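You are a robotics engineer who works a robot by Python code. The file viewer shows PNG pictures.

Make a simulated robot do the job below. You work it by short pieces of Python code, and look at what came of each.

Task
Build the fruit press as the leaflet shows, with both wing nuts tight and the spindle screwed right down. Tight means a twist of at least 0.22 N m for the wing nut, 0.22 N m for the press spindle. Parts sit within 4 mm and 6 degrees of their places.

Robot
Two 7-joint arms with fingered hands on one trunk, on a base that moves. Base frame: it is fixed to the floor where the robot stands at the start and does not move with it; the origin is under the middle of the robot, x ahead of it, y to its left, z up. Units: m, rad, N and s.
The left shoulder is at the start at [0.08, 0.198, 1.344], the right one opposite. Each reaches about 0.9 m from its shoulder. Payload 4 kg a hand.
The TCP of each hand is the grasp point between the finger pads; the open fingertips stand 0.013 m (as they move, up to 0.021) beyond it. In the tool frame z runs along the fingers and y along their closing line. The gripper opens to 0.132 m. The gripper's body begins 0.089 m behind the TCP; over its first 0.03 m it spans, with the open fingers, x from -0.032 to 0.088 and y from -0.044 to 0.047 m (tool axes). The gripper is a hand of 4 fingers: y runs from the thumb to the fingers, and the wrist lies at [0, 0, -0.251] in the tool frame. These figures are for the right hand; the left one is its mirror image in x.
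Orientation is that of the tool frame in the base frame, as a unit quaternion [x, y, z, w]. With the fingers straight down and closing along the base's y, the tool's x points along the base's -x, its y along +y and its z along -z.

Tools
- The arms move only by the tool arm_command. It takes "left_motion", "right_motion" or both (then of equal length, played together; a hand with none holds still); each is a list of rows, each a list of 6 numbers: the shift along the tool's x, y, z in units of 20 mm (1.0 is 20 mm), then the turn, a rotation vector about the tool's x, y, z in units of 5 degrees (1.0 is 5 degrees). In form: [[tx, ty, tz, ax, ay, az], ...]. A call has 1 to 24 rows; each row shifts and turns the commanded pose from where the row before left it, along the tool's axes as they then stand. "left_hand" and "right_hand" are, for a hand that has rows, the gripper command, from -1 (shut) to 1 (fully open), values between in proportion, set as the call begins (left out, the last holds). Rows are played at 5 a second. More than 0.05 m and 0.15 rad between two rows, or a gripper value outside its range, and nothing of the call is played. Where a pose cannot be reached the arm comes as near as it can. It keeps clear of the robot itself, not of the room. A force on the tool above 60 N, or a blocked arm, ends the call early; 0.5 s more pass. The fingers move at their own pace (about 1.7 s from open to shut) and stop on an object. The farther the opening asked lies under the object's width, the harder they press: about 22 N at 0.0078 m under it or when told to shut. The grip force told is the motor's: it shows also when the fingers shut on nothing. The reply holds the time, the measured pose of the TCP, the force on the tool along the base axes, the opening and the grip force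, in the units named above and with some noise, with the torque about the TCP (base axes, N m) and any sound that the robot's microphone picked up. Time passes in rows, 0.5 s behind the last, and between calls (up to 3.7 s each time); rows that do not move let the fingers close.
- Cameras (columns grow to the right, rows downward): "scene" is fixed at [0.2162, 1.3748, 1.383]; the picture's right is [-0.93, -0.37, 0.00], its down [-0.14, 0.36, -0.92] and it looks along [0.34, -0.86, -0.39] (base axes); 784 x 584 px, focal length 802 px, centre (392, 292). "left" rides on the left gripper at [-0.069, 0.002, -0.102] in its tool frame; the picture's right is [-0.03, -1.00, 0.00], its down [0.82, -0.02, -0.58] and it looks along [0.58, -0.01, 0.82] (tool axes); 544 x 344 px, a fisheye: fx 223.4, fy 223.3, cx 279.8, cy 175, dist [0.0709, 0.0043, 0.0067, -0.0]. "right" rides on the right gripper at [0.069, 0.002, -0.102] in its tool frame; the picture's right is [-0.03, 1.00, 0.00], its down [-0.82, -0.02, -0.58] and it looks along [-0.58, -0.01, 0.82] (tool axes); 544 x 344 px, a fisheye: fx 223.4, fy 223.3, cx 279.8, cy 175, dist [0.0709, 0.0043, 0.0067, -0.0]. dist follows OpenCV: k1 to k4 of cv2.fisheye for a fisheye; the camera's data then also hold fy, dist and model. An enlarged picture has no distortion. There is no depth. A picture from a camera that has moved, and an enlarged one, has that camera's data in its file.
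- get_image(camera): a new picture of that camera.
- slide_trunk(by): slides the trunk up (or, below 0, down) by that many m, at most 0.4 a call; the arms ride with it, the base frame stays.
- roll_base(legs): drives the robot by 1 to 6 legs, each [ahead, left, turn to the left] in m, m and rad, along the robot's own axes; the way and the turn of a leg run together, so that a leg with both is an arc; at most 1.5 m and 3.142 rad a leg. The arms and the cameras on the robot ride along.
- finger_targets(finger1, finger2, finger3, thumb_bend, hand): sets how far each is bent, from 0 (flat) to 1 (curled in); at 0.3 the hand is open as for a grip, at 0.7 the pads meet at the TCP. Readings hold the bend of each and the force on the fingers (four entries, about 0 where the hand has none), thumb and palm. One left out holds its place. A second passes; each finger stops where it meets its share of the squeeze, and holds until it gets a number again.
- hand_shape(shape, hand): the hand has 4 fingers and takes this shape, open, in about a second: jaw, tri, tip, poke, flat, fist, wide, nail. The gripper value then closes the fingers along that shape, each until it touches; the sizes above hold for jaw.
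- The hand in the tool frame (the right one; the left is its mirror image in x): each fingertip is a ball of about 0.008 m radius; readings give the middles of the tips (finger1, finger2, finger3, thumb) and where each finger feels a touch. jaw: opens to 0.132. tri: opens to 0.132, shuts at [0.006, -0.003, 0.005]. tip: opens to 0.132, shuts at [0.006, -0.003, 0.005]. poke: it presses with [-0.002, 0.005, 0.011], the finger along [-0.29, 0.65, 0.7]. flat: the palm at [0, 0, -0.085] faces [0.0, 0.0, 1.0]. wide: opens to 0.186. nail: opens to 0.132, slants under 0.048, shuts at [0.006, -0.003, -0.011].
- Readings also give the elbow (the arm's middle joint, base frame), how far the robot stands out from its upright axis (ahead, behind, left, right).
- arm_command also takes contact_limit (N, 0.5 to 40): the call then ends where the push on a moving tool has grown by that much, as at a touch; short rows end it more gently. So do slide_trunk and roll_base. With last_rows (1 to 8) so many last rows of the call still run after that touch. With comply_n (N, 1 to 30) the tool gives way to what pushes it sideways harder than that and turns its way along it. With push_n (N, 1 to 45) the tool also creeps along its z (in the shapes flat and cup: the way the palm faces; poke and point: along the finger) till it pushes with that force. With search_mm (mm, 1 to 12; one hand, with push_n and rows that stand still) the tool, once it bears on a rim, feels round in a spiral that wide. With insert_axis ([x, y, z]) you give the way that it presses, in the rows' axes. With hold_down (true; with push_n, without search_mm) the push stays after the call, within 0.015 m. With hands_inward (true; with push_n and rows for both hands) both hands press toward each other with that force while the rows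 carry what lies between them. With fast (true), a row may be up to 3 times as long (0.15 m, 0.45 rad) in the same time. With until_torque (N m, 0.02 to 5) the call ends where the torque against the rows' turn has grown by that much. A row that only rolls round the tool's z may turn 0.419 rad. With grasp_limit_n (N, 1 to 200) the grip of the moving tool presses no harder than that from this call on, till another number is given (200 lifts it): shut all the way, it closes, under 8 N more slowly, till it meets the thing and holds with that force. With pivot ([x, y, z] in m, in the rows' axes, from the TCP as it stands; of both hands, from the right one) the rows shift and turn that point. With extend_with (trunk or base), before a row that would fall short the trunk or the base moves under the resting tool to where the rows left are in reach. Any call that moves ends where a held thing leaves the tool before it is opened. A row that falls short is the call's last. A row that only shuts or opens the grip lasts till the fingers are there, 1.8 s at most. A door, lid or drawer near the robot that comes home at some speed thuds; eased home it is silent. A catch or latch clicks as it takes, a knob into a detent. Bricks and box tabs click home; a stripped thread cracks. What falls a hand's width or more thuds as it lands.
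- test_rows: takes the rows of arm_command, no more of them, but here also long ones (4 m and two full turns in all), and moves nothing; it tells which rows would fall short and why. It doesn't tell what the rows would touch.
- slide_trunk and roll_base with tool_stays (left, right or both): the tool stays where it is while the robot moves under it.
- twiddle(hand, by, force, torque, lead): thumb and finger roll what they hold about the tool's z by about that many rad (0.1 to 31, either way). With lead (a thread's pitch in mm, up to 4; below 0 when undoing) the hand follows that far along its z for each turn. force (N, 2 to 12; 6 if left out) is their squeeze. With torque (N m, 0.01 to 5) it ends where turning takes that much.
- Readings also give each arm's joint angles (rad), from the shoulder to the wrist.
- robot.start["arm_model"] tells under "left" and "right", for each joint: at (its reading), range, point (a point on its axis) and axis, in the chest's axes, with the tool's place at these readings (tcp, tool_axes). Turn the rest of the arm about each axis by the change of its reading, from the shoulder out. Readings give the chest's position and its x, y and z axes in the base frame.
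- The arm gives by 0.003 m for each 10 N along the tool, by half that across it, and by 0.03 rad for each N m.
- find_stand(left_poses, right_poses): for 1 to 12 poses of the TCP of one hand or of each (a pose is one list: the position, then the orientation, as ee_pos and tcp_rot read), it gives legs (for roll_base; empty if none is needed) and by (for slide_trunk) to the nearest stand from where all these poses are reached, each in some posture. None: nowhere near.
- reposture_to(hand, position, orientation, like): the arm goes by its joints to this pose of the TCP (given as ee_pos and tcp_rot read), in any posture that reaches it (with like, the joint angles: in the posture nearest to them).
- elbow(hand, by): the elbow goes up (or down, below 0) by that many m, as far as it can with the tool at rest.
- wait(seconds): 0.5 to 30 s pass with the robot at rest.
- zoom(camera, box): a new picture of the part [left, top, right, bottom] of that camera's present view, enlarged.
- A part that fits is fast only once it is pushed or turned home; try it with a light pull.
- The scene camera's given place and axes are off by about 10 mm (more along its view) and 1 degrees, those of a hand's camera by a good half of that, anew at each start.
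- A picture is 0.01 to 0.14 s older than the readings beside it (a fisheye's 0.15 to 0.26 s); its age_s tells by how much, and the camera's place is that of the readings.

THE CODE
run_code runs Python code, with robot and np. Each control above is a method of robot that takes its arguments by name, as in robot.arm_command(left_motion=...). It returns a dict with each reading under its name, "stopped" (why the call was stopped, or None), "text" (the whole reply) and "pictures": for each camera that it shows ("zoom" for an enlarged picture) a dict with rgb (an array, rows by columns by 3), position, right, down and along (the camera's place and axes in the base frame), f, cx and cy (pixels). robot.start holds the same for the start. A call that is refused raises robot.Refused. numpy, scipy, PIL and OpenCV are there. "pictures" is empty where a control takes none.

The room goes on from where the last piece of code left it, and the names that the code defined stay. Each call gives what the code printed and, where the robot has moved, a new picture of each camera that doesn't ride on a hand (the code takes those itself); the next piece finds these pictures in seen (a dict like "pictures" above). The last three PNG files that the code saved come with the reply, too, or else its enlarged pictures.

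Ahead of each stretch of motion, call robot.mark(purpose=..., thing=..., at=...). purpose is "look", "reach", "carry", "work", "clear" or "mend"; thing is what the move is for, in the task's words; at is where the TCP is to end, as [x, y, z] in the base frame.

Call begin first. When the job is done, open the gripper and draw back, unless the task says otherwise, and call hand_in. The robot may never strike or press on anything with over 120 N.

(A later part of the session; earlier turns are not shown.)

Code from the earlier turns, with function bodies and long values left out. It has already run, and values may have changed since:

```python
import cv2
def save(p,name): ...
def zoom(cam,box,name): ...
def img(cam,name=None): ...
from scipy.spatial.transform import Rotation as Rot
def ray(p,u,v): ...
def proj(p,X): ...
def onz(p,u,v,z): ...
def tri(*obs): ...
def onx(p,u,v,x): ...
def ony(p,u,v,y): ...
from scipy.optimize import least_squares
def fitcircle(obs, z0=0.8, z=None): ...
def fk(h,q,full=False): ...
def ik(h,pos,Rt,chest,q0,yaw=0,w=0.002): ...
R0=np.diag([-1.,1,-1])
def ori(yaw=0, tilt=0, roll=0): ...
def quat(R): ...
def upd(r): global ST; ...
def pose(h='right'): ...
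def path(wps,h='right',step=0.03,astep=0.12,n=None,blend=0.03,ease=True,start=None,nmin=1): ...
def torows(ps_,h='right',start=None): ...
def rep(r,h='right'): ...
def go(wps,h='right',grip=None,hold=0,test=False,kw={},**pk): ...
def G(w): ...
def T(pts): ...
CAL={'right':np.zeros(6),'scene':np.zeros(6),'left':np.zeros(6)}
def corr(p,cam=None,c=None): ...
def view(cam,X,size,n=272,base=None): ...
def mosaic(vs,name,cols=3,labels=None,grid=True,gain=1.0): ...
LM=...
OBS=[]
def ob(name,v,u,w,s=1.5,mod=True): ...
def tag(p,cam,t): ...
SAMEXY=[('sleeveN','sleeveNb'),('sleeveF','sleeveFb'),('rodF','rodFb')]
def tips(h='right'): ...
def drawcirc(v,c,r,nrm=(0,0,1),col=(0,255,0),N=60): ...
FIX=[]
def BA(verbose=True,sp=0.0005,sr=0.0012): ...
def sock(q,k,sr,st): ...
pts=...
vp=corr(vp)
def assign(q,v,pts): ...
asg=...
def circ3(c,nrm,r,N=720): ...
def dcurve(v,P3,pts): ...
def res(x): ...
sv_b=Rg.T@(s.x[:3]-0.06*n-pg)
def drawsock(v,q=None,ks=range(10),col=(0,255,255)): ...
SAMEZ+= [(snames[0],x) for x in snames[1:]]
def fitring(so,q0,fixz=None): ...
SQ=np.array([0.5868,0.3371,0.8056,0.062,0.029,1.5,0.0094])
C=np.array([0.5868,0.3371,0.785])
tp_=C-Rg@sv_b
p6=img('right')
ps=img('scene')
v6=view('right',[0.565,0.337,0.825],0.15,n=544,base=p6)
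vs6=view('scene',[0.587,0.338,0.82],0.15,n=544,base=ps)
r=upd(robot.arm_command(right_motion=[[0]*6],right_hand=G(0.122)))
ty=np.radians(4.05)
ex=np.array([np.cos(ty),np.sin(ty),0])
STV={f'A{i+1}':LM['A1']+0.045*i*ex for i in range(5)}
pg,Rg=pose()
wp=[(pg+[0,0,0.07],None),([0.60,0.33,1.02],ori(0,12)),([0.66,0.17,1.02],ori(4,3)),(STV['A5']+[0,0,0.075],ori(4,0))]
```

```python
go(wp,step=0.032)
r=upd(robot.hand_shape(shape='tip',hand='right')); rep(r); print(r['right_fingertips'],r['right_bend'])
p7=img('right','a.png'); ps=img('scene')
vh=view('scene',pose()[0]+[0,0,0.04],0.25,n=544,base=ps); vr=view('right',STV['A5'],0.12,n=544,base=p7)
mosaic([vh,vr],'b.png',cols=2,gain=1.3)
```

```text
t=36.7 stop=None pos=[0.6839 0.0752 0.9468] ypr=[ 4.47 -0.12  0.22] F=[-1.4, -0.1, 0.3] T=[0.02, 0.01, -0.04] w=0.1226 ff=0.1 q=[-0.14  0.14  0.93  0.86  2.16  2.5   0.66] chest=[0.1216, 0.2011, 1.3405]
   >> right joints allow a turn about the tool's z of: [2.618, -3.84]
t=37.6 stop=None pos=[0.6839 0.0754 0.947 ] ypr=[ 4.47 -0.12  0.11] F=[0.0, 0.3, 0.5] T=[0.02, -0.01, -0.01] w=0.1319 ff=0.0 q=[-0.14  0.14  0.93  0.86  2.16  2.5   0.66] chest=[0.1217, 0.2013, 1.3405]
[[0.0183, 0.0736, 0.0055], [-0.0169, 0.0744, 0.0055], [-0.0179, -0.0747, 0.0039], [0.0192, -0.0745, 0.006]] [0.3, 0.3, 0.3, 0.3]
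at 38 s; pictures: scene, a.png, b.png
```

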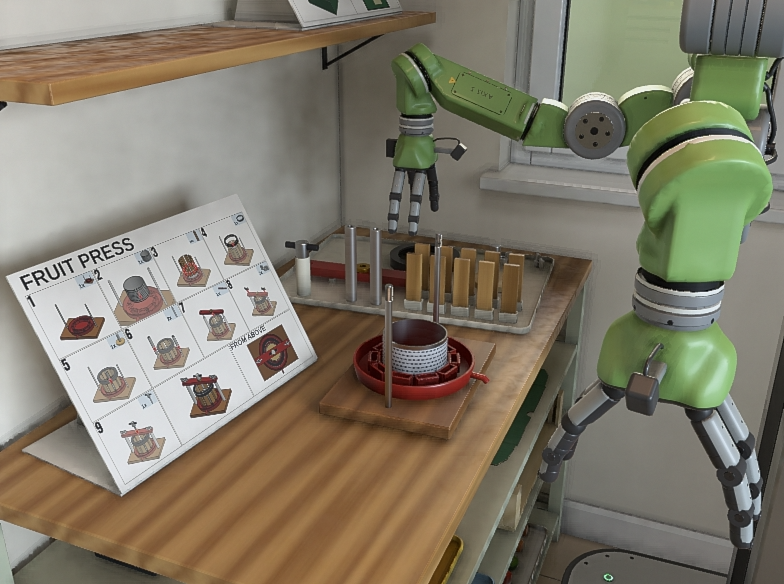

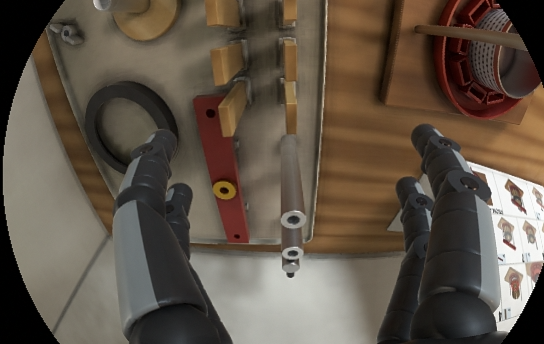

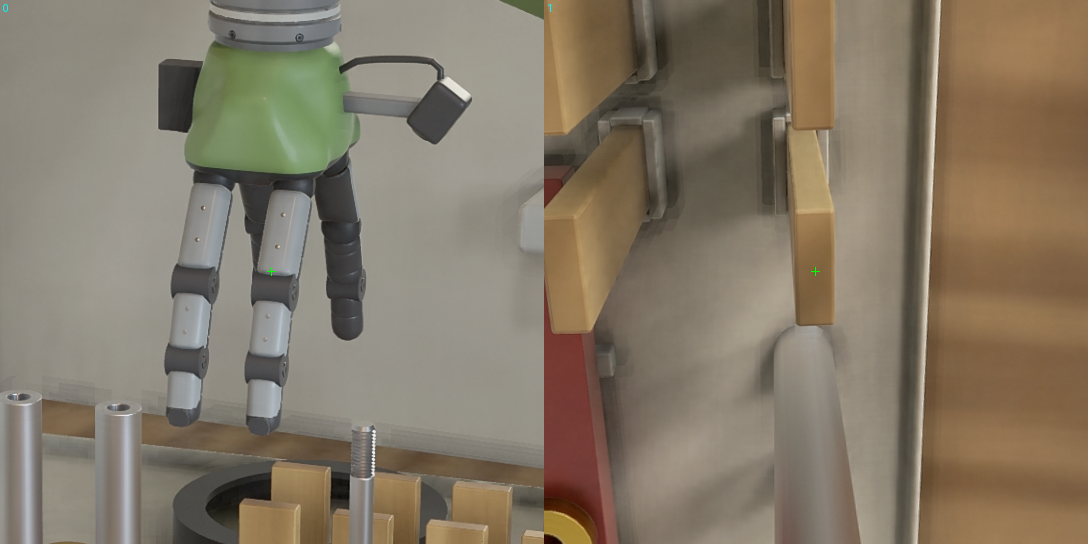

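```python
nm=['sleeveN','sleeveF','bush','barF','barN','nut2']
V7={k:view('right',LM[k],0.05,base=p7) for k in nm}
mosaic([V7[k] for k in nm],'b.png',cols=3,labels=nm,gain=1.2)
print([onz(vr,u-544,w,0.874) for u,w in [(796,212),(834,211),(834,324),(797,324)]])
r=go([(STV['A5']+[-0.002,0,0.036],ori(4,0))],grip=G(0.04),step=0.006)
print(r['right_fingertips'],r['right_bend'])
p8=img('right'); ps=img('scene')
vh=view('scene',pose()[0]+[0,0,0.04],0.25,n=544,base=ps); vr=view('right',pose()[0],0.16,n=544,base=p8)
mosaic([vh,vr],'a.png',cols=2,gain=1.3)
```

```text
[array([0.669 , 0.0718, 0.874 ]), array([0.6684, 0.0799, 0.874 ]), array([0.6951, 0.0817, 0.874 ]), array([0.6954, 0.0733, 0.874 ])]
t=39.7 stop=None pos=[0.6803 0.0779 0.9109] ypr=[ 3.9   0.12 -0.11] F=[0.2, -0.4, 0.2] T=[0.0, -0.01, 0.0] w=0.0391 ff=0.0 q=[-0.15  0.13  0.82  0.92  2.24  2.39  0.76] chest=[0.1217, 0.2012, 1.3405]
   >> right joints allow a turn about the tool's z of: [2.443, -4.014]
[[0.0184, 0.0244, 0.0052], [-0.0185, 0.0233, 0.0057], [-0.0177, -0.0243, 0.0042], [0.0193, -0.029, 0.0049]] [0.61, 0.61, 0.61, 0.57]
at 40 s; pictures: scene, b.png, a.png
```

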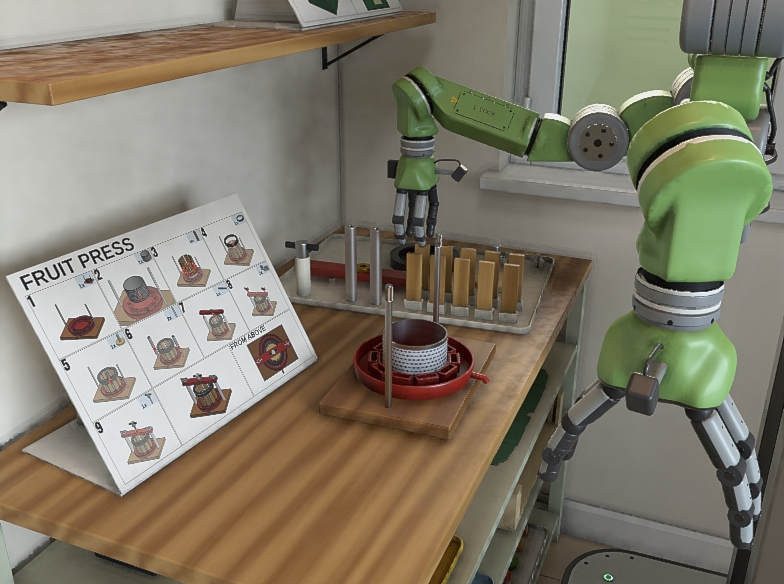

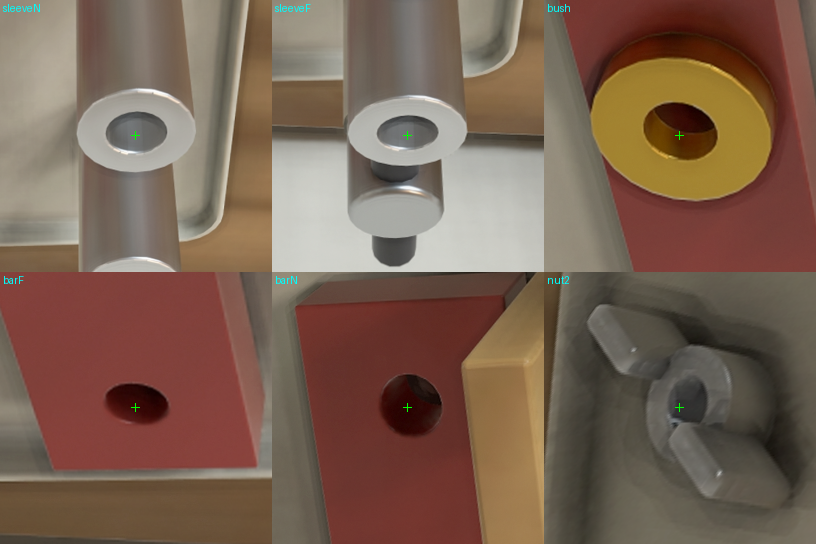

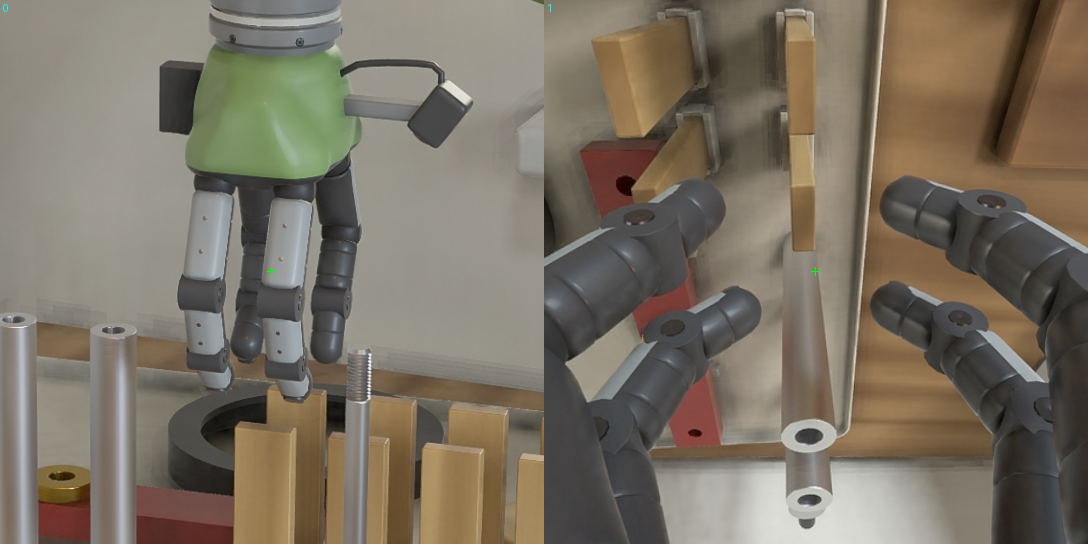

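```python
for k,uv in dict(sleeveN=(136.5,132.5),sleeveF=(407.5,132.5),bush=(680.5,131),barF=(136.5,403.5),barN=(411,405),nut2=(688,403)).items(): ob(k,V7[k],*uv)
tg=np.array([0.682,0.0767,0.872])
r=go([(tg,None)],grip=G(0.026),step=0.01)
print(r['right_fingertips'],r['right_bend'])
r=go([(tg,None)],grip=-1,hold=6,kw=dict(grasp_limit_n=10))
print(r['right_fingertips'],r['right_bend'],r['right_finger forces'],r.get('right_touch'))
p8=img('right'); ps=img('scene')
vh=view('scene',pose()[0]+[0,0,-0.02],0.16,n=544,base=ps); vr=view('right',pose()[0]+[0,0,-0.02],0.12,n=544,base=p8)
mosaic([vh,vr],'a.png',cols=2,gain=1.3)
```

```text
t=41.2 stop=None pos=[0.6829 0.0767 0.8719] ypr=[ 3.9   0.12 -0.11] F=[-0.1, -0.3, -0.4] T=[-0.01, 0.05, 0.02] w=0.0255 ff=0.0 q=[-0.14  0.18  0.69  0.93  2.34  2.24  0.85] chest=[0.1218, 0.2012, 1.3405]
   >> right joints allow a turn about the tool's z of: [2.269, -4.014]
[[0.0181, 0.0214, 0.0054], [-0.0182, 0.0209, 0.0052], [-0.0184, -0.0194, 0.0049], [0.019, -0.0208, 0.0053]] [0.62, 0.62, 0.62, 0.62]
t=44.0 stop=None pos=[0.6825 0.0755 0.8723] ypr=[ 3.9   0.   -0.11] F=[0.9, -0.1, -0.2] T=[0.0, -0.02, -0.05] w=0.0012 ff=9.9 q=[-0.14  0.17  0.69  0.93  2.34  2.24  0.85] chest=[0.1219, 0.2012, 1.3405]
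   >> right joints allow a turn about the tool's z of: [2.269, -4.014]
[[0.017, 0.0071, 0.0038], [-0.0178, 0.0087, 0.0043], [-0.0184, -0.0076, 0.0051], [0.0192, -0.0053, 0.0042]] [0.71, 0.7, 0.7, 0.72] [10.8, 8.7, 10.4, 0.0, 0.0, 0.0] [[0.0161, 0.0029, 0.0039], [-0.0136, 0.0052, 0.0034], [-0.0133, -0.0041, 0.0047], None]
at 44 s; pictures: scene, a.png
```

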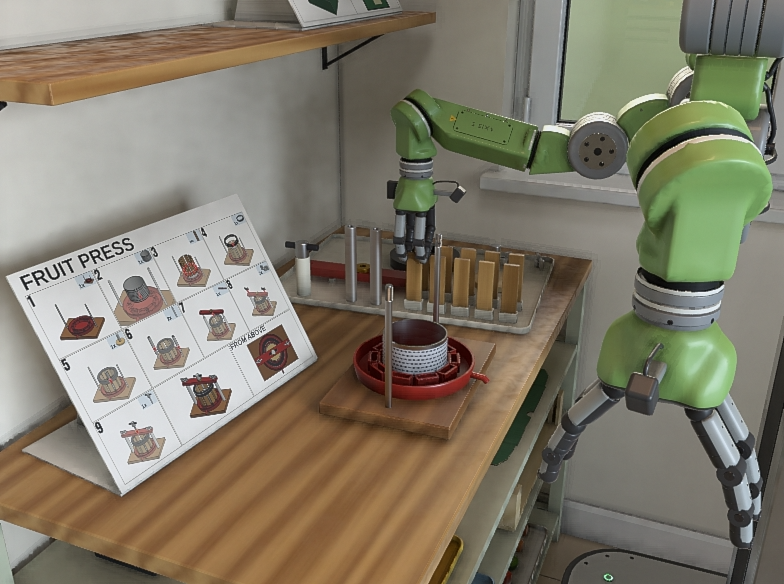

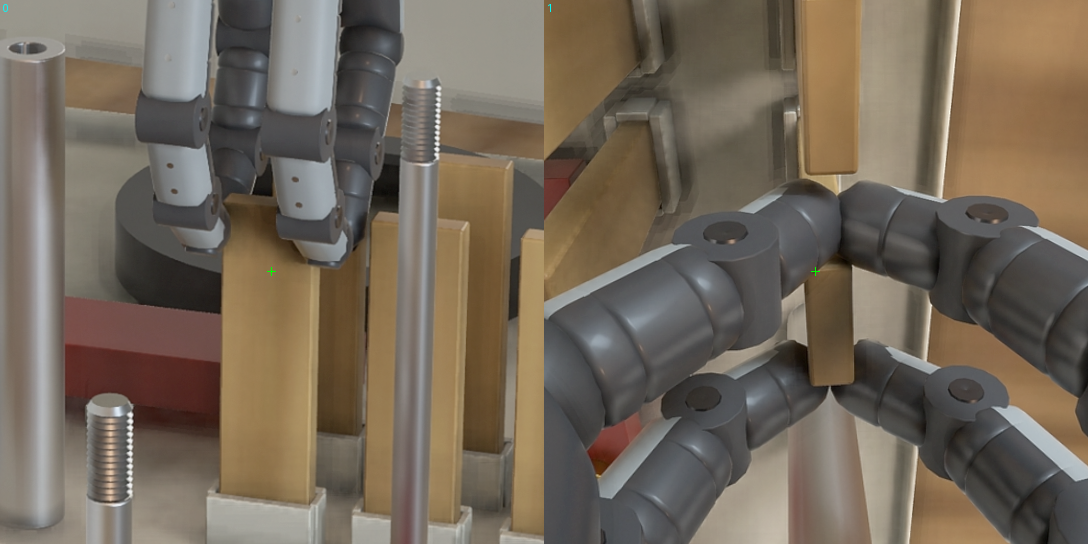

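```python
def slot(k): return sock(SQ,k,0,0)
def slotyaw(k): return (SQ[5]+36*k+90)%180-90
robot.mark(purpose='carry',thing='stave',at=(slot(8)+[0,0,0.09]).round(3).tolist())
pg,Rg=pose()
r=go([(pg+[0,0,0.04],None),(pg+[0,0.012,0.10],None)],step=0.014)
print(r['right_fingertips'],r['right_bend'],r['right_finger forces'],r.get('right_touch'))
p8=img('right'); ps=img('scene')
vh=view('scene',pose()[0]+[0,0,-0.04],0.16,n=544,base=ps); vr=view('right',pose()[0]+[0,0,-0.02],0.12,n=544,base=p8)
mosaic([vh,vr],'a.png',cols=2,gain=1.3)
```

```text
t=46.1 stop=None pos=[0.6817 0.0888 0.9725] ypr=[3.9 0.  0. ] F=[-0.4, 1.1, -0.8] T=[0.02, -0.02, 0.02] w=0.0009 ff=9.5 q=[-0.17  0.14  1.    0.84  2.07  2.61  0.61] chest=[0.1216, 0.2013, 1.3405]
   >> right joints allow a turn about the tool's z of: [2.618, -3.84]
[[0.0188, 0.0063, 0.0039], [-0.0189, 0.0067, 0.0038], [-0.0182, -0.0049, 0.0045], [0.0195, -0.006, 0.0042]] [0.71, 0.71, 0.72, 0.71] [0.1, 0.1, 0.0, 0.0, 0.0, 0.1] None
at 46 s; pictures: scene, a.png
```

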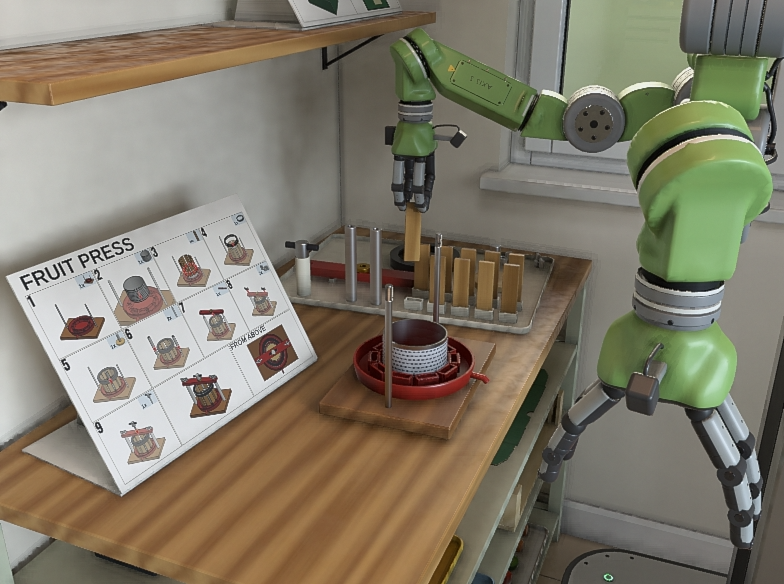

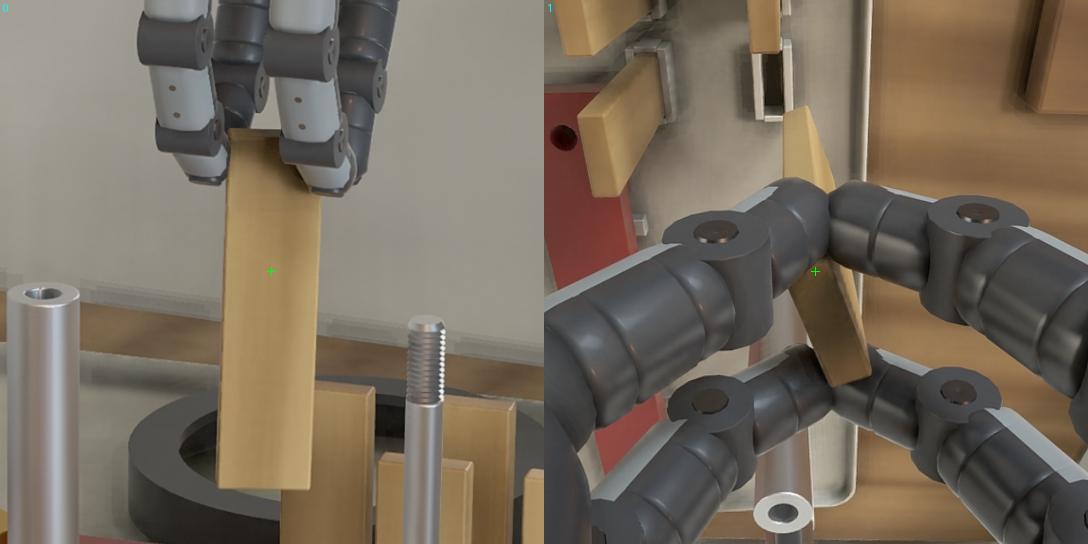

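```python
p9=img('right'); ps=img('scene')
pg,Rg=pose()
vh=view('scene',pg+[0,0,-0.045],0.14,n=544,base=ps); vr=view('right',pg+[0,0,-0.012],0.07,n=544,base=p9)
vh2=view('scene',pg+[0,0,0.0],0.06,n=544,base=ps)
mosaic([vh,vr],'a.png',cols=2,gain=1.3); mosaic([vh2],'b.png',cols=1,gain=1.5)
```

```text
at 46 s; pictures: a.png, b.png
```

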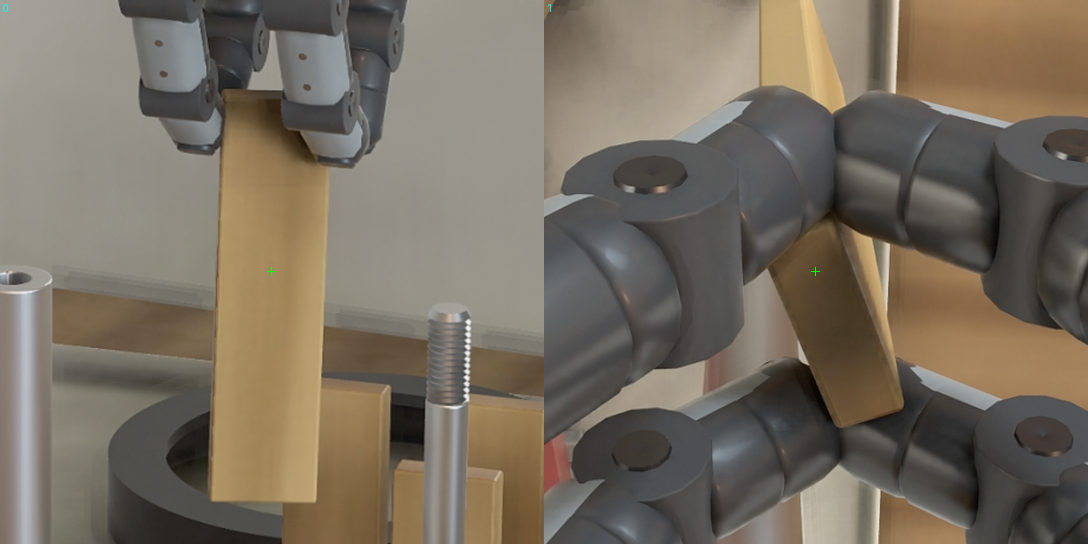

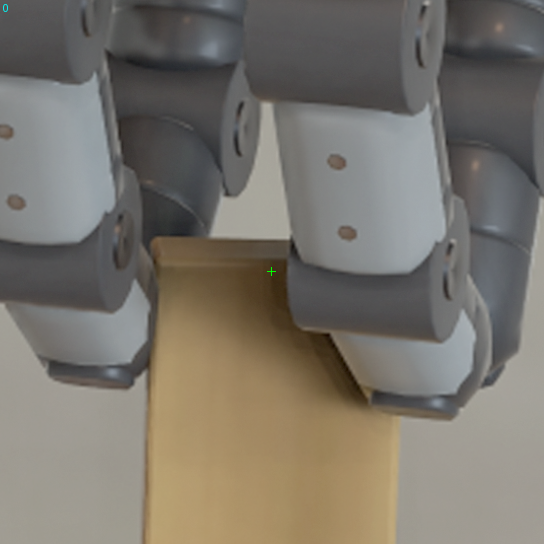

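```python
SW,STH,SH=0.0272,0.0076,0.110
def sc(T,R,a,b,c,dims=None):
    # corner: a along width(x), b along thickness(y), c 0=top 1=bottom ; R maps stave axes (z up) to base
    w,t,h=dims or (SW,STH,SH)
    return T+R@np.array([a*w/2,b*t/2,-c*h])
def fitstave(T0,R0_,cor,edg=(),free=False,sT=0.01,sR=0.2):
    def unpack(x): return x[:3],Rot.from_rotvec(x[3:6]).as_matrix()@R0_,(tuple(x[6:9]) if free else None)
    def res(x):
        T,R,d=unpack(x); out=[]
        for v,abc,(u,w) in cor:
            n=v['rgb'].shape[0]; vv=corr(v); X=sc(T,R,*abc,dims=d); mm=np.linalg.norm(X-vv['position'])/vv['f']
            out+=list((proj(vv,X)[0]-[u%n,w%n])*mm/(0.0003 if v['cam']=='right' else 0.0005))
        for v,(c1,c2),(u,w) in edg:
            n=v['rgb'].shape[0]; vv=corr(v); X=sc(T,R,*c1,dims=d); mm=np.linalg.norm(X-vv['position'])/vv['f']
            a,b=proj(vv,np.array([X,sc(T,R,*c2,dims=d)])); t=(b-a)/np.linalg.norm(b-a)
            out.append((np.array([u%n,w%n])-a)@[t[1],-t[0]]*mm/(0.0003 if v['cam']=='right' else 0.0005))
        return np.r_[out,(x[:3]-T0)/sT,x[3:6]/sR,(x[6:9]-[SW,STH,SH])/0.002]
    s=least_squares(res,np.r_[T0,0,0,0,SW,STH,SH],x_scale=[1e-3]*3+[0.01]*3+[1e-3]*3)
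    T,R,d=unpack(s.x); print('top',T,'bottom',sc(T,R,0,0,1,d),'ypr',Rot.from_matrix(R).as_euler('ZYX',degrees=True).round(2),'dims',d,'res',s.fun[:-9].round(1))
    return T,R
def drawstave(v,T,R,col=(0,255,0)):
    v=dict(v); v['rgb']=v['rgb'].copy(); vv=corr(v)
    for a in(-1,1):
        for b in(-1,1):
            for c in np.linspace(0,1,12):
                u,w=proj(vv,sc(T,R,a,b,c))[0]
                if abs(u)<3000 and abs(w)<3000: cv2.circle(v['rgb'],(int(round(u)),int(round(w))),1 if c in(0,1) else 0,col,-1)
    return v
def Rz(d): return Rot.from_euler('z',d,degrees=True).as_matrix()
vr2=view('right',pg+[-0.01,0,-0.1],0.07,n=544,base=p9)
T_,Rs_=fitstave(pg+[0,0,0.002],Rz(22),[(vh,(1,1,1),(211,501)),(vh,(-1,1,1),(316,502)),(vh,(1,1,0),(222,97)),(vr,(1,-1,0),(838,428)),(vr,(1,1,0),(904,410)),(vr,(-1,1,0),(836,218))],[(vr,((-1,-1,0),(1,-1,0)),(775,275)),(vh,((-1,1,0),(-1,1,1)),(328,180))],free=True)
mosaic([drawstave(x,T_,Rs_) for x in (vh,vr2)],'a.png',cols=2,gain=1.3)
```

```text
top [0.6803 0.0904 0.9757] bottom [0.6828 0.0898 0.866 ] ypr [21.62 -1.08 -0.81] dims (np.float64(0.027674628141570026), np.float64(0.008430602218363701), np.float64(0.10968207740013276)) res [-0.4 -0.3  0.3  0.4  0.6  0.6 -0.   0.3 -0.1 -0.2  0.   0.6 -0.2 -0.5]
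at 46 s; pictures: a.png
```

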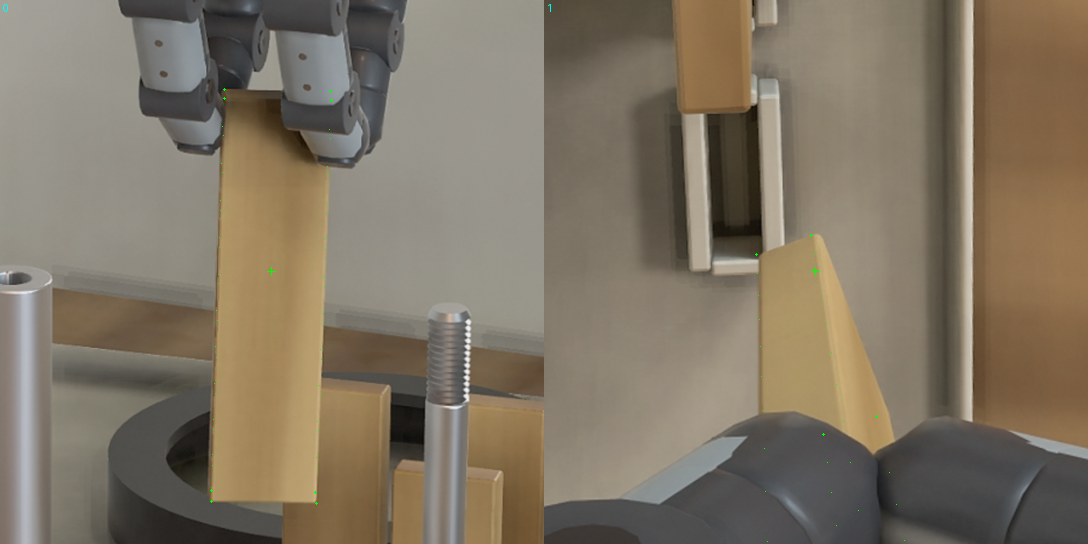

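```python
SW,STH=0.0276,0.008
T_,Rs_=fitstave(T_,Rs_,[(vh,(1,1,1),(211,501)),(vh,(-1,1,1),(316,502)),(vh,(1,1,0),(222,97)),(vr,(1,-1,0),(838,428)),(vr,(1,1,0),(904,410)),(vr,(-1,1,0),(836,218)),(vr2,(-1,-1,1),(761,254)),(vr2,(-1,1,1),(821,232))],[(vr,((-1,-1,0),(1,-1,0)),(775,275)),(vh,((-1,1,0),(-1,1,1)),(328,180))])
HELD={}
def sethold(T,R):
    p,Rt=pose(); HELD['T']=Rt.T@(T-p); HELD['R']=Rt.T@R
def held():
    p,Rt=pose(); return p+Rt@HELD['T'],Rt@HELD['R']
def tcp_for(bottom,Rs):
    Rt=Rs@HELD['R'].T; return np.array(bottom)+Rs@[0,0,SH]-Rt@HELD['T'],Rt
sethold(T_,Rs_)
k=8; tp_,Rt=tcp_for(slot(k)+[0,0,0.012],Rz(slotyaw(k))); print(tp_,Rot.from_matrix(Rt@R0.T).as_euler('ZYX',degrees=True))
wp=[([0.675,0.24,0.985],ori(-48)),(tp_+[0.003,0,0.06],Rt),(tp_,Rt)]
go(wp,test=True,step=0.02,astep=0.11)
r=go(wp,step=0.02,astep=0.11)
def look_slot(k,name='a.png',sz=0.06):
    global vH,vS,vH2
    ph=img('right'); ps=img('scene'); T,R=held(); b=sc(T,R,0,0,1)
    vH=view('right',(b+slot(k))/2,sz,n=544,base=ph); vS=view('scene',b+[0,0,0.045],0.15,n=544,base=ps)
    mosaic([drawsock(drawstave(x,T,R),ks=[k]) for x in (vH,vS)],name,cols=2,gain=1.3,grid=False)
    print('bottom',b,'slot',slot(k))
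look_slot(8)
```

```text
top [0.6801 0.0904 0.976 ] bottom [0.6826 0.0907 0.866 ] ypr [21.61 -1.29 -0.33] dims None res [-0.8  0.  -0.2  0.9  1.  -0.3  0.7  0.3 -0.6  0.3 -0.6  0.9  0.4 -0.8 -0.9  0.2 -0.9 -0.7]
[0.6436 0.3563 0.9241] [-88.2086   1.3296  -0.0731]
20 every row is in reach
right fingertips at the last pose, as now bent (base frame): [[0.649, 0.374, 0.92], [0.651, 0.338, 0.92], [0.639, 0.337, 0.92], [0.637, 0.374, 0.92]]
t=50.4 stop=None pos=[0.6431 0.3565 0.9224] ypr=[-88.22   1.22  -0.06] F=[-0.1, -0.3, -0.3] T=[-0.02, -0.03, 0.01] w=0.0008 ff=10.3 q=[-0.66  0.74  0.04  1.08  2.29  2.34  2.92] chest=[0.1233, 0.2029, 1.3399]
   >> right joints allow a turn about the tool's z of: [0.0, -6.109]
bottom [0.6448 0.3578 0.8159] slot [0.6452 0.3578 0.8056]
at 50 s; pictures: scene, a.png
```

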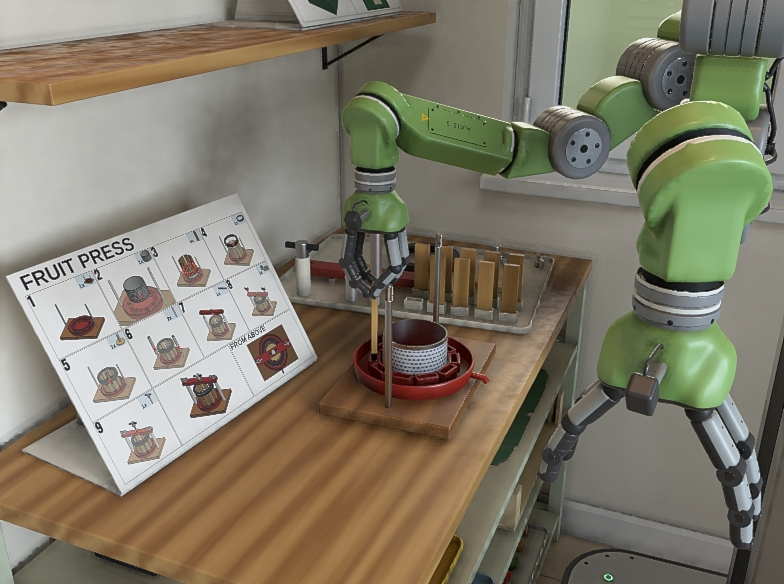

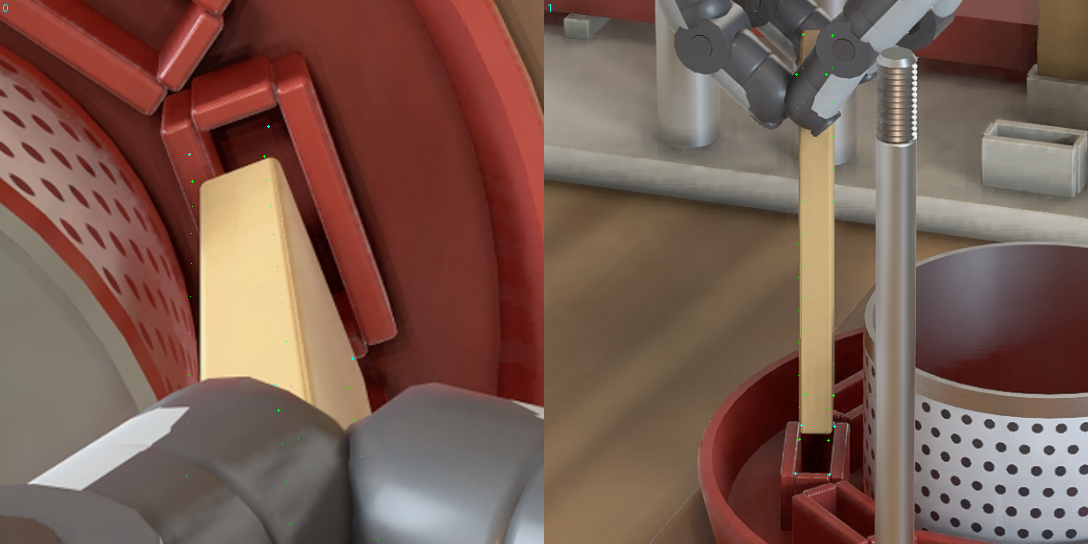

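```python
p10=img('right','b.png')
nm=['rodN','sleeveN','sleeveF','A1','B1','stem','bush','barF','brdFR','brdNR','sleeveNb','sleeveFb']
V10={k:view('right',LM[k],0.04,base=p10) for k in nm}
mosaic([V10[k] for k in nm],'a.png',cols=4,labels=nm,gain=1.2)
v10=view('right',slot(9)*0.6+slot(8)*0.4,0.08,n=816,base=p10)
mosaic([drawsock(v10)],'c.png',cols=1,gain=1.3,grid=False)
```

```text
at 50 s; pictures: b.png, a.png, c.png
```

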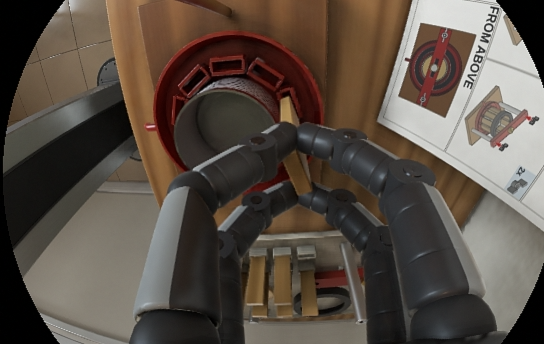

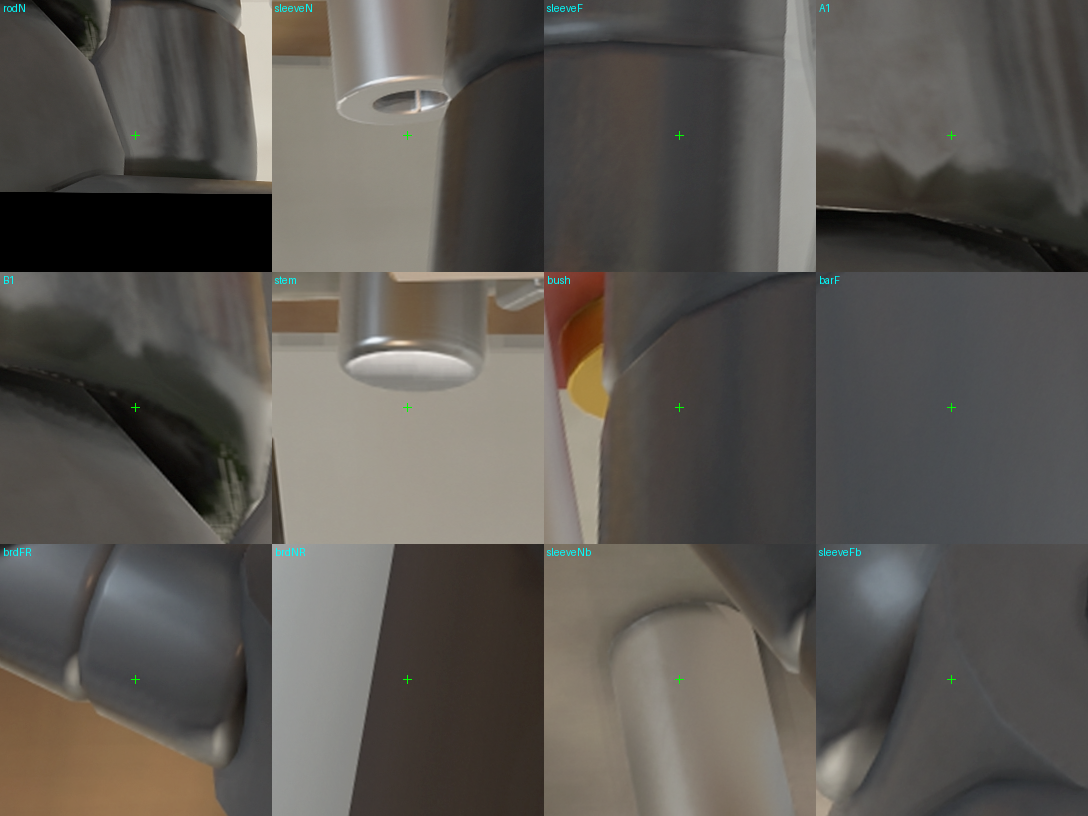

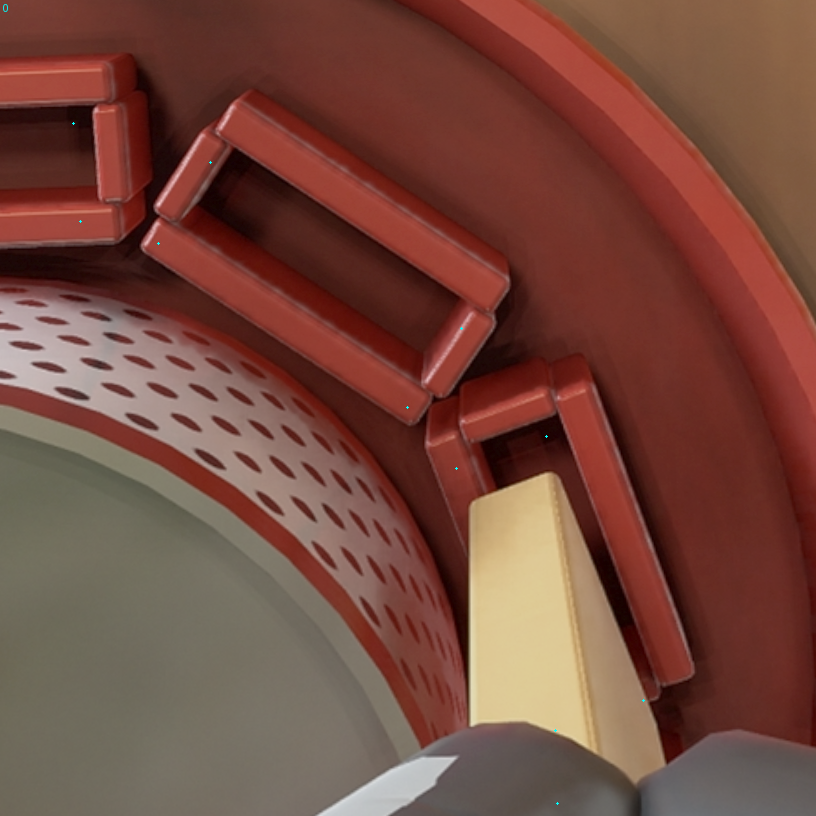

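```python
ob('sleeveN',V10['sleeveN'],411,101,s=2); ob('stem',V10['stem'],412,370,s=2)
s10=[(v10,9,1,1,231,147),(v10,9,1,-1,475,309),(v10,9,-1,-1,422,385),(v10,9,-1,1,178,224),(v10,0,1,-1,94,105),(v10,0,-1,-1,101,201),(v10,8,-1,1,469,443),(v10,8,1,1,559,414)]
for v_,k,a,b,u,w in s10:
    nme=f's{k}{a:+d}{b:+d}'; LM[nme]=sock(SQ,k,a,b); ob(nme,v_,u,w,s=3)
# one rigid ring instead of free corners
RING=[o for o in OBS if o[0][0]=='s' and o[0][1].isdigit()]
OBS=[o for o in OBS if not(o[0][0]=='s' and o[0][1].isdigit())]
RING=[(v_,int(n_[1]),int(n_[2:4]),int(n_[4:6]),u,w,s) for n_,v_,u,w,s in RING if v_['cam']=='right']+[(vp,k,a,b,u,w,3) for (k,a,b),(u,w) in zip(asg,pts)]
def BA(verbose=True,sp=0.0005,sr=0.0012,apply=True):
    global SQ,PERR
    keys=sorted({o[0] for o in OBS}); ts=sorted({o[1]['t'] for o in OBS if o[1]['cam']=='right'}|{o[0]['t'] for o in RING if o[0]['cam']=='right'})
    nk=len(keys); ki={k:i for i,k in enumerate(keys)}; ti={t:i for i,t in enumerate(ts)}
    x0=np.r_[CAL['right'],CAL['scene'],np.array([LM[k] for k in keys],float).ravel(),np.zeros(6*len(ts)),SQ*[1,1,1,1,1,0.01,1]]
    def res(x):
        X=x[12:12+3*nk].reshape(-1,3); E=x[12+3*nk:-7].reshape(-1,6); q=x[-7:]*[1,1,1,1,1,100,1]; out=[]; cache={}
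        def cv_(v):
            if id(v) not in cache: cache[id(v)]=corr(v,c=x[:6]+E[ti[v['t']]] if v['cam']=='right' else x[6:12])
            return cache[id(v)]
        for k,v,u,w,s in OBS: out.append((proj(cv_(v),X[ki[k]])[0]-[u,w])/s)
        for Xf,v,u,w,s in FIX: out.append((proj(corr(v,c=x[:6] if v['cam']=='right' else x[6:12]),Xf)[0]-[u,w])/s)
        for v,k,a,b,u,w,s in RING: out.append((proj(cv_(v),sock(q,k,a,b))[0]-[u,w])/s)
        out+= [x[:3]/0.004,x[3:6]/0.008,x[6:9]/[0.01,0.01,0.02],x[9:12]/0.015,(E/np.r_[[sp]*3,[sr]*3]).ravel(),((X-np.array([LM[k] for k in keys]))/0.2).ravel(),(q[:2]-(X[ki['rodN'],:2]+X[ki['rodF'],:2])/2)/0.0002]
        out.append([(X[ki[a],2]-X[ki[b],2])/0.0003 for a,b in SAMEZ if a in ki and b in ki])
        for a,b in SAMEXY:
            if a in ki and b in ki: out.append((X[ki[a],:2]-X[ki[b],:2])/0.0005)
        return np.concatenate([np.ravel(o) for o in out])
    s=least_squares(res,x0,loss='soft_l1',f_scale=2,x_scale=0.001); x=s.x
    sd=np.sqrt(np.diag(np.linalg.inv(s.jac.T@s.jac)))
    if apply:
        CAL['right']=x[:6].copy(); CAL['scene']=x[6:12].copy(); SQ=x[-7:]*[1,1,1,1,1,100,1]
        for i,k in enumerate(keys): LM[k]=x[12+3*i:15+3*i].copy()
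    PERR={t:x[12+3*nk+6*i:18+3*nk+6*i] for t,i in ti.items()}
    if verbose:
        print('right',x[:6],sd[:6]); print('scene',x[6:12],sd[6:12]); print('ring',x[-7:])
        print({k:x[12+3*i:15+3*i].round(4).tolist() for i,k in enumerate(keys)})
        for t,e in PERR.items(): print(t,e)
        rr=s.fun[:2*len(OBS)].reshape(-1,2)
        print('cost',s.cost,'rms',np.sqrt((rr**2).mean()),[(o[0],o[1]['cam'],o[1]['t'],r_.round(1)) for o,r_ in zip(OBS,rr) if np.abs(r_).max()>2])
        print('fix',s.fun[2*len(OBS):2*len(OBS)+2*len(FIX)].round(1))
BA(apply=False); BA(sp=0.001,sr=0.004,apply=False)
```

```text
right [-0.0073 -0.0021  0.0037  0.001  -0.0083  0.0079] [0.0004 0.0003 0.0004 0.0011 0.0012 0.0011]
scene [-0.0018 -0.0019 -0.0097 -0.0077  0.0016 -0.0055] [0.0018 0.0017 0.0021 0.0011 0.0012 0.001 ]
ring [0.5873 0.3373 0.8049 0.062  0.0289 0.0131 0.0094]
{'A1': [0.5032, 0.0641, 0.8735], 'B1': [0.5071, 0.0094, 0.8734], 'barF': [0.9386, -0.0012, 0.7894], 'barN': [0.7094, -0.0171, 0.7893], 'brdFR': [0.6898, 0.2021, 0.7803], 'brdNL': [0.4855, 0.4735, 0.7806], 'brdNR': [0.4925, 0.1962, 0.7804], 'bush': [0.8243, -0.0091, 0.7974], 'nut1': [0.509, -0.2347, 0.7747], 'nut2': [0.5872, -0.2246, 0.7749], 'rodF': [0.5842, 0.4522, 0.9716], 'rodFb': [0.5846, 0.4523, 0.7807], 'rodN': [0.5903, 0.2225, 0.9717], 'sleeveF': [0.8078, 0.0851, 0.913], 'sleeveFb': [0.8079, 0.0852, 0.7635], 'sleeveN': [0.7579, 0.0816, 0.913], 'sleeveNb': [0.7579, 0.0816, 0.7635], 'stem': [0.5735, -0.095, 0.8479]}
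0 [ 0.0005 -0.0001  0.0003  0.0007  0.0002  0.0007]
7.7 [-0.0015 -0.0004 -0.0003  0.0005 -0.0002  0.0022]
11.3 [0.0002 0.     0.0002 0.0002 0.0003 0.0002]
13.4 [-0.     -0.0001  0.0002  0.0001 -0.0005 -0.    ]
28.6 [ 0.0005 -0.0005  0.0009  0.0007 -0.0001 -0.0005]
37.6 [-0.0001  0.0003 -0.0001 -0.0002 -0.0002 -0.001 ]
50.4 [-0.0005  0.0018 -0.0021 -0.0036  0.0001 -0.0004]
cost 57.20798406369369 rms 0.5168923488133739 [('nut2', 'right', 0, array([ 0.4, -2. ])), ('rodF', 'right', 0, array([-2.3,  1.2]))]
fix [-0.  -0.1  0.8 -1.2 -0.2 -0.1  0.2  1.1 -0.4  0.   0.8  0.3 -0.1 -0.8]
right [-0.0073 -0.0021  0.0036  0.0013 -0.0079  0.0069] [0.0005 0.0004 0.0004 0.0019 0.0022 0.0019]
scene [-0.001  -0.0013 -0.0103 -0.0075  0.0012 -0.0059] [0.0026 0.0019 0.003  0.0012 0.0017 0.0011]
ring [0.587  0.3373 0.8047 0.062  0.0289 0.0136 0.0094]
{'A1': [0.5029, 0.0639, 0.8736], 'B1': [0.5068, 0.0093, 0.8735], 'barF': [0.9386, -0.0012, 0.7892], 'barN': [0.7095, -0.0173, 0.7892], 'brdFR': [0.6896, 0.202, 0.7801], 'brdNL': [0.485, 0.4735, 0.7804], 'brdNR': [0.4923, 0.196, 0.7802], 'bush': [0.8243, -0.0092, 0.7973], 'nut1': [0.5088, -0.2346, 0.7749], 'nut2': [0.5872, -0.2248, 0.775], 'rodF': [0.5839, 0.4523, 0.9715], 'rodFb': [0.5842, 0.4523, 0.7805], 'rodN': [0.5902, 0.2224, 0.9716], 'sleeveF': [0.8077, 0.085, 0.9129], 'sleeveFb': [0.8078, 0.0851, 0.7633], 'sleeveN': [0.7578, 0.0815, 0.9129], 'sleeveNb': [0.7578, 0.0814, 0.7634], 'stem': [0.5734, -0.095, 0.848]}
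0 [ 0.0009  0.      0.0004  0.0007 -0.0009  0.0024]
7.7 [-0.0019 -0.0008 -0.0003 -0.     -0.      0.003 ]
11.3 [0.0002 0.0001 0.0005 0.0004 0.0002 0.0007]
13.4 [ 0.0001 -0.0001  0.0003  0.0001 -0.0016  0.0004]
28.6 [ 0.0006 -0.0006  0.0009  0.0019 -0.0009 -0.0004]
37.6 [-0.0002  0.0002  0.0001 -0.0001 -0.0007 -0.0009]
50.4 [-0.001   0.0018 -0.0023 -0.0041  0.0005  0.0002]
cost 36.99511835576052 rms 0.4236016077963507 []
fix [-0.1  0.1  0.6 -1.  -0.2 -0.2  0.2  1.  -0.4  0.1  0.8  0.4 -0.1 -0.6]
at 50 s; pictures: none, as the robot has not moved
```

```python
BA(sp=0.001,sr=0.003,verbose=False); print(SQ)
def localring(so,sz=0.002):
    """ring as it appears from the present hand pose (reading frame)"""
    def res(x):
        q=SQ.copy(); q[[0,1,2]]+=x[:3]; q[5]+=x[3]; out=[]
        for v_,k,a,b,u,w in so:
            n=v_['rgb'].shape[0]; vv=corr(v_); X=sock(q,k,a,b)
            out+=list((proj(vv,X)[0]-[u%n,w%n])*np.linalg.norm(X-vv['position'])/vv['f']/0.00025)
        return np.r_[out,x[:2]/0.005,x[2]/sz,x[3]/0.5]
    s=least_squares(res,np.zeros(4),x_scale=[1e-3]*3+[1]); q=SQ.copy(); q[:3]+=s.x[:3]; q[5]+=s.x[3]
    print('ring shift',s.x,'res',s.fun[:-4].round(1)); return q
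LQ=localring(s10)
vt=view('right',held()[0],0.06,n=544,base=p10)
T_,Rs_=held()
mosaic([drawstave(vt,T_,Rs_)],'a.png',cols=1,gain=1.3,grid=False)
```

```text
[0.587  0.3373 0.8048 0.062  0.0289 1.3596 0.0094]
ring shift [ 0.001   0.001  -0.0033  0.0669] res [-0.5 -1.  -0.1 -0.4 -0.  -0.1  0.1 -0.2  0.   0.2 -0.2  0.1  0.7  1.1  0.   0.4]
at 50 s; pictures: a.png
```

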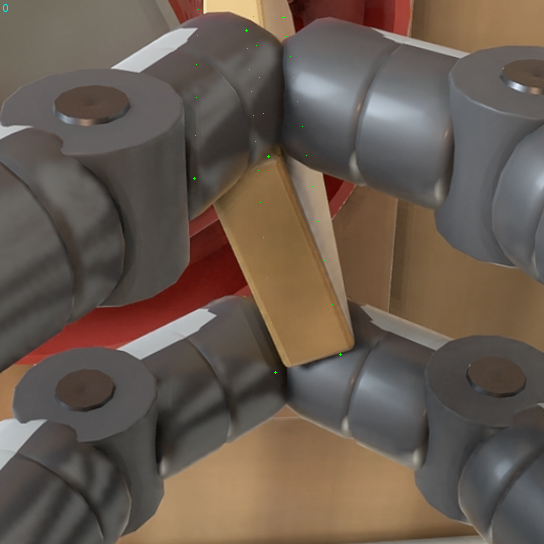

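```python
ps=img('scene')
vS=view('scene',slot(8)+[0,0,0.005],0.05,n=544,base=ps)
T_,Rs_=fitstave(T_,Rs_,[(vt,(1,-1,0),(286,368)),(vt,(1,1,0),(355,350)),(vt,(-1,1,0),(280,150)),(v10,(-1,-1,1),(470,503)),(v10,(-1,1,1),(555,470))],[(vt,((-1,-1,0),(1,-1,0)),(218,207))],sT=0.001,sR=0.02)
mosaic([drawsock(drawstave(vS,T_,Rs_),ks=[8,9])],'a.png',cols=1,gain=1.3,grid=False)
```

```text
top [0.6461 0.3585 0.9259] bottom [0.6459 0.3575 0.8159] ypr [-69.95  -0.48  -0.3 ] dims None res [ 0.5  0.4 -1.  -0.  -0.4  0.1  0.8 -0.7 -0.8  0.6 -0.5]
at 50 s; pictures: a.png
```

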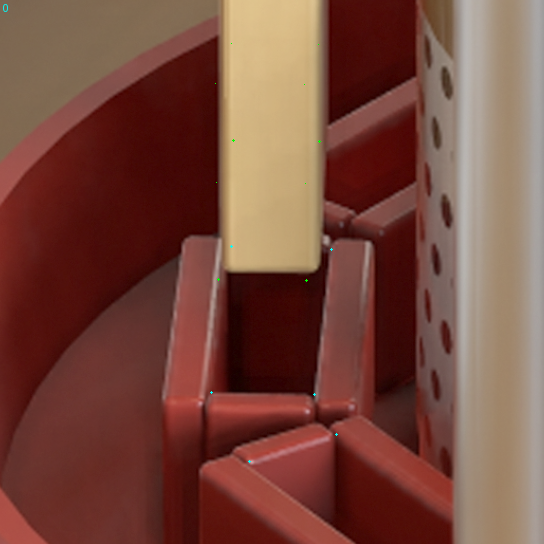

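```python
def relfit(k,hs,hr,ss=(),sr_=(),he=(),se=(),sT=0.0015,sR=0.03,e0=np.zeros(3)):
    """hs/ss: stave corners (v,abc,uv) in hand/scene; hr/sr_: ring corners (v,k,a,b,u,w); he/se edges. Returns slot in the reading frame."""
    T0,R0_=held()
    def px(v,X,uv,sig):
        n=v['rgb'].shape[0]; vv=corr(v); return (proj(vv,X)[0]-[uv[0]%n,uv[1]%n])*np.linalg.norm(X-vv['position'])/vv['f']/sig
    def eg(v,A,B,uv,sig):
        n=v['rgb'].shape[0]; vv=corr(v); a,b=proj(vv,np.array([A,B])); t=(b-a)/np.linalg.norm(b-a)
        return [(np.array([uv[0]%n,uv[1]%n])-a)@[t[1],-t[0]]*np.linalg.norm(A-vv['position'])/vv['f']/sig]
    def res(x):
        T=x[:3]; R=Rot.from_rotvec(x[3:6]).as_matrix()@R0_; e=x[6:9]; so=x[9:12]; out=[]
        for v,abc,uv in hs: out+=list(px(v,sc(T,R,*abc),uv,0.0003))
        for v,(c1,c2),uv in he: out+=eg(v,sc(T,R,*c1),sc(T,R,*c2),uv,0.0003)
        for v,kk,a,b,u,w in hr: out+=list(px(v,sock(SQ,kk,a,b)-e,(u,w),0.0003))
        for v,abc,uv in ss: out+=list(px(v,sc(T,R,*abc)+e+so,uv,0.0004))
        for v,(c1,c2),uv in se: out+=eg(v,sc(T,R,*c1)+e+so,sc(T,R,*c2)+e+so,uv,0.0004)
        for v,kk,a,b,u,w in sr_: out+=list(px(v,sock(SQ,kk,a,b)+so,(u,w),0.0004))
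        return np.r_[out,(T-T0)/sT,x[3:6]/sR,(e-e0)/[0.003,0.003,0.0012],so/0.0005]
    s=least_squares(res,np.r_[T0,np.zeros(9)],x_scale=[1e-3]*3+[0.01]*3+[1e-3]*6); x=s.x
    T=x[:3]; R=Rot.from_rotvec(x[3:6]).as_matrix()@R0_; sethold(T,R); b=sc(T,R,0,0,1); sl=slot(k)-x[6:9]
    d=Rz(slotyaw(k)).T@(b-sl)
    print('e',x[6:9],'foot-slot (along,across,up) mm',(d*1000).round(2),'ypr rel',Rot.from_matrix(Rz(slotyaw(k)).T@R).as_euler('ZYX',degrees=True).round(2),'res',s.fun[:-12].round(1))
    return sl
sl=relfit(8,[(vt,(1,-1,0),(286,368)),(vt,(1,1,0),(355,350)),(vt,(-1,1,0),(280,150)),(v10,(-1,-1,1),(470,503)),(v10,(-1,1,1),(555,470))],s10,
  [(vS,(-1,1,1),(224,272)),(vS,(-1,-1,1),(316,273))],[(vS,8,1,1,208,394),(vS,8,-1,1,314,396)],he=[(vt,((-1,-1,0),(1,-1,0)),(218,207))])
print(sl,sc(*held(),0,0,1))
```

```text
e [-0.001  -0.0013  0.0014] foot-slot (along,across,up) mm [ 1.52 -1.03 11.83] ypr rel [ 0.78 -0.32 -0.19] res [ 0.6  0.  -1.1 -0.4 -0.4  0.4  1.3 -1.  -0.4  0.3 -0.6 -0.7 -1.2  0.2 -0.1  0.1  0.4 -0.4 -0.3 -0.7 -0.3 -0.9 -0.1  0.8  1.6  0.5  0.9  1.2 -0.4
  0.3 -0.4 -0.1  0.2 -0.8  0.3]
[0.6465 0.3592 0.8034] [0.646  0.3574 0.8152]
at 50 s; pictures: none, as the robot has not moved
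```

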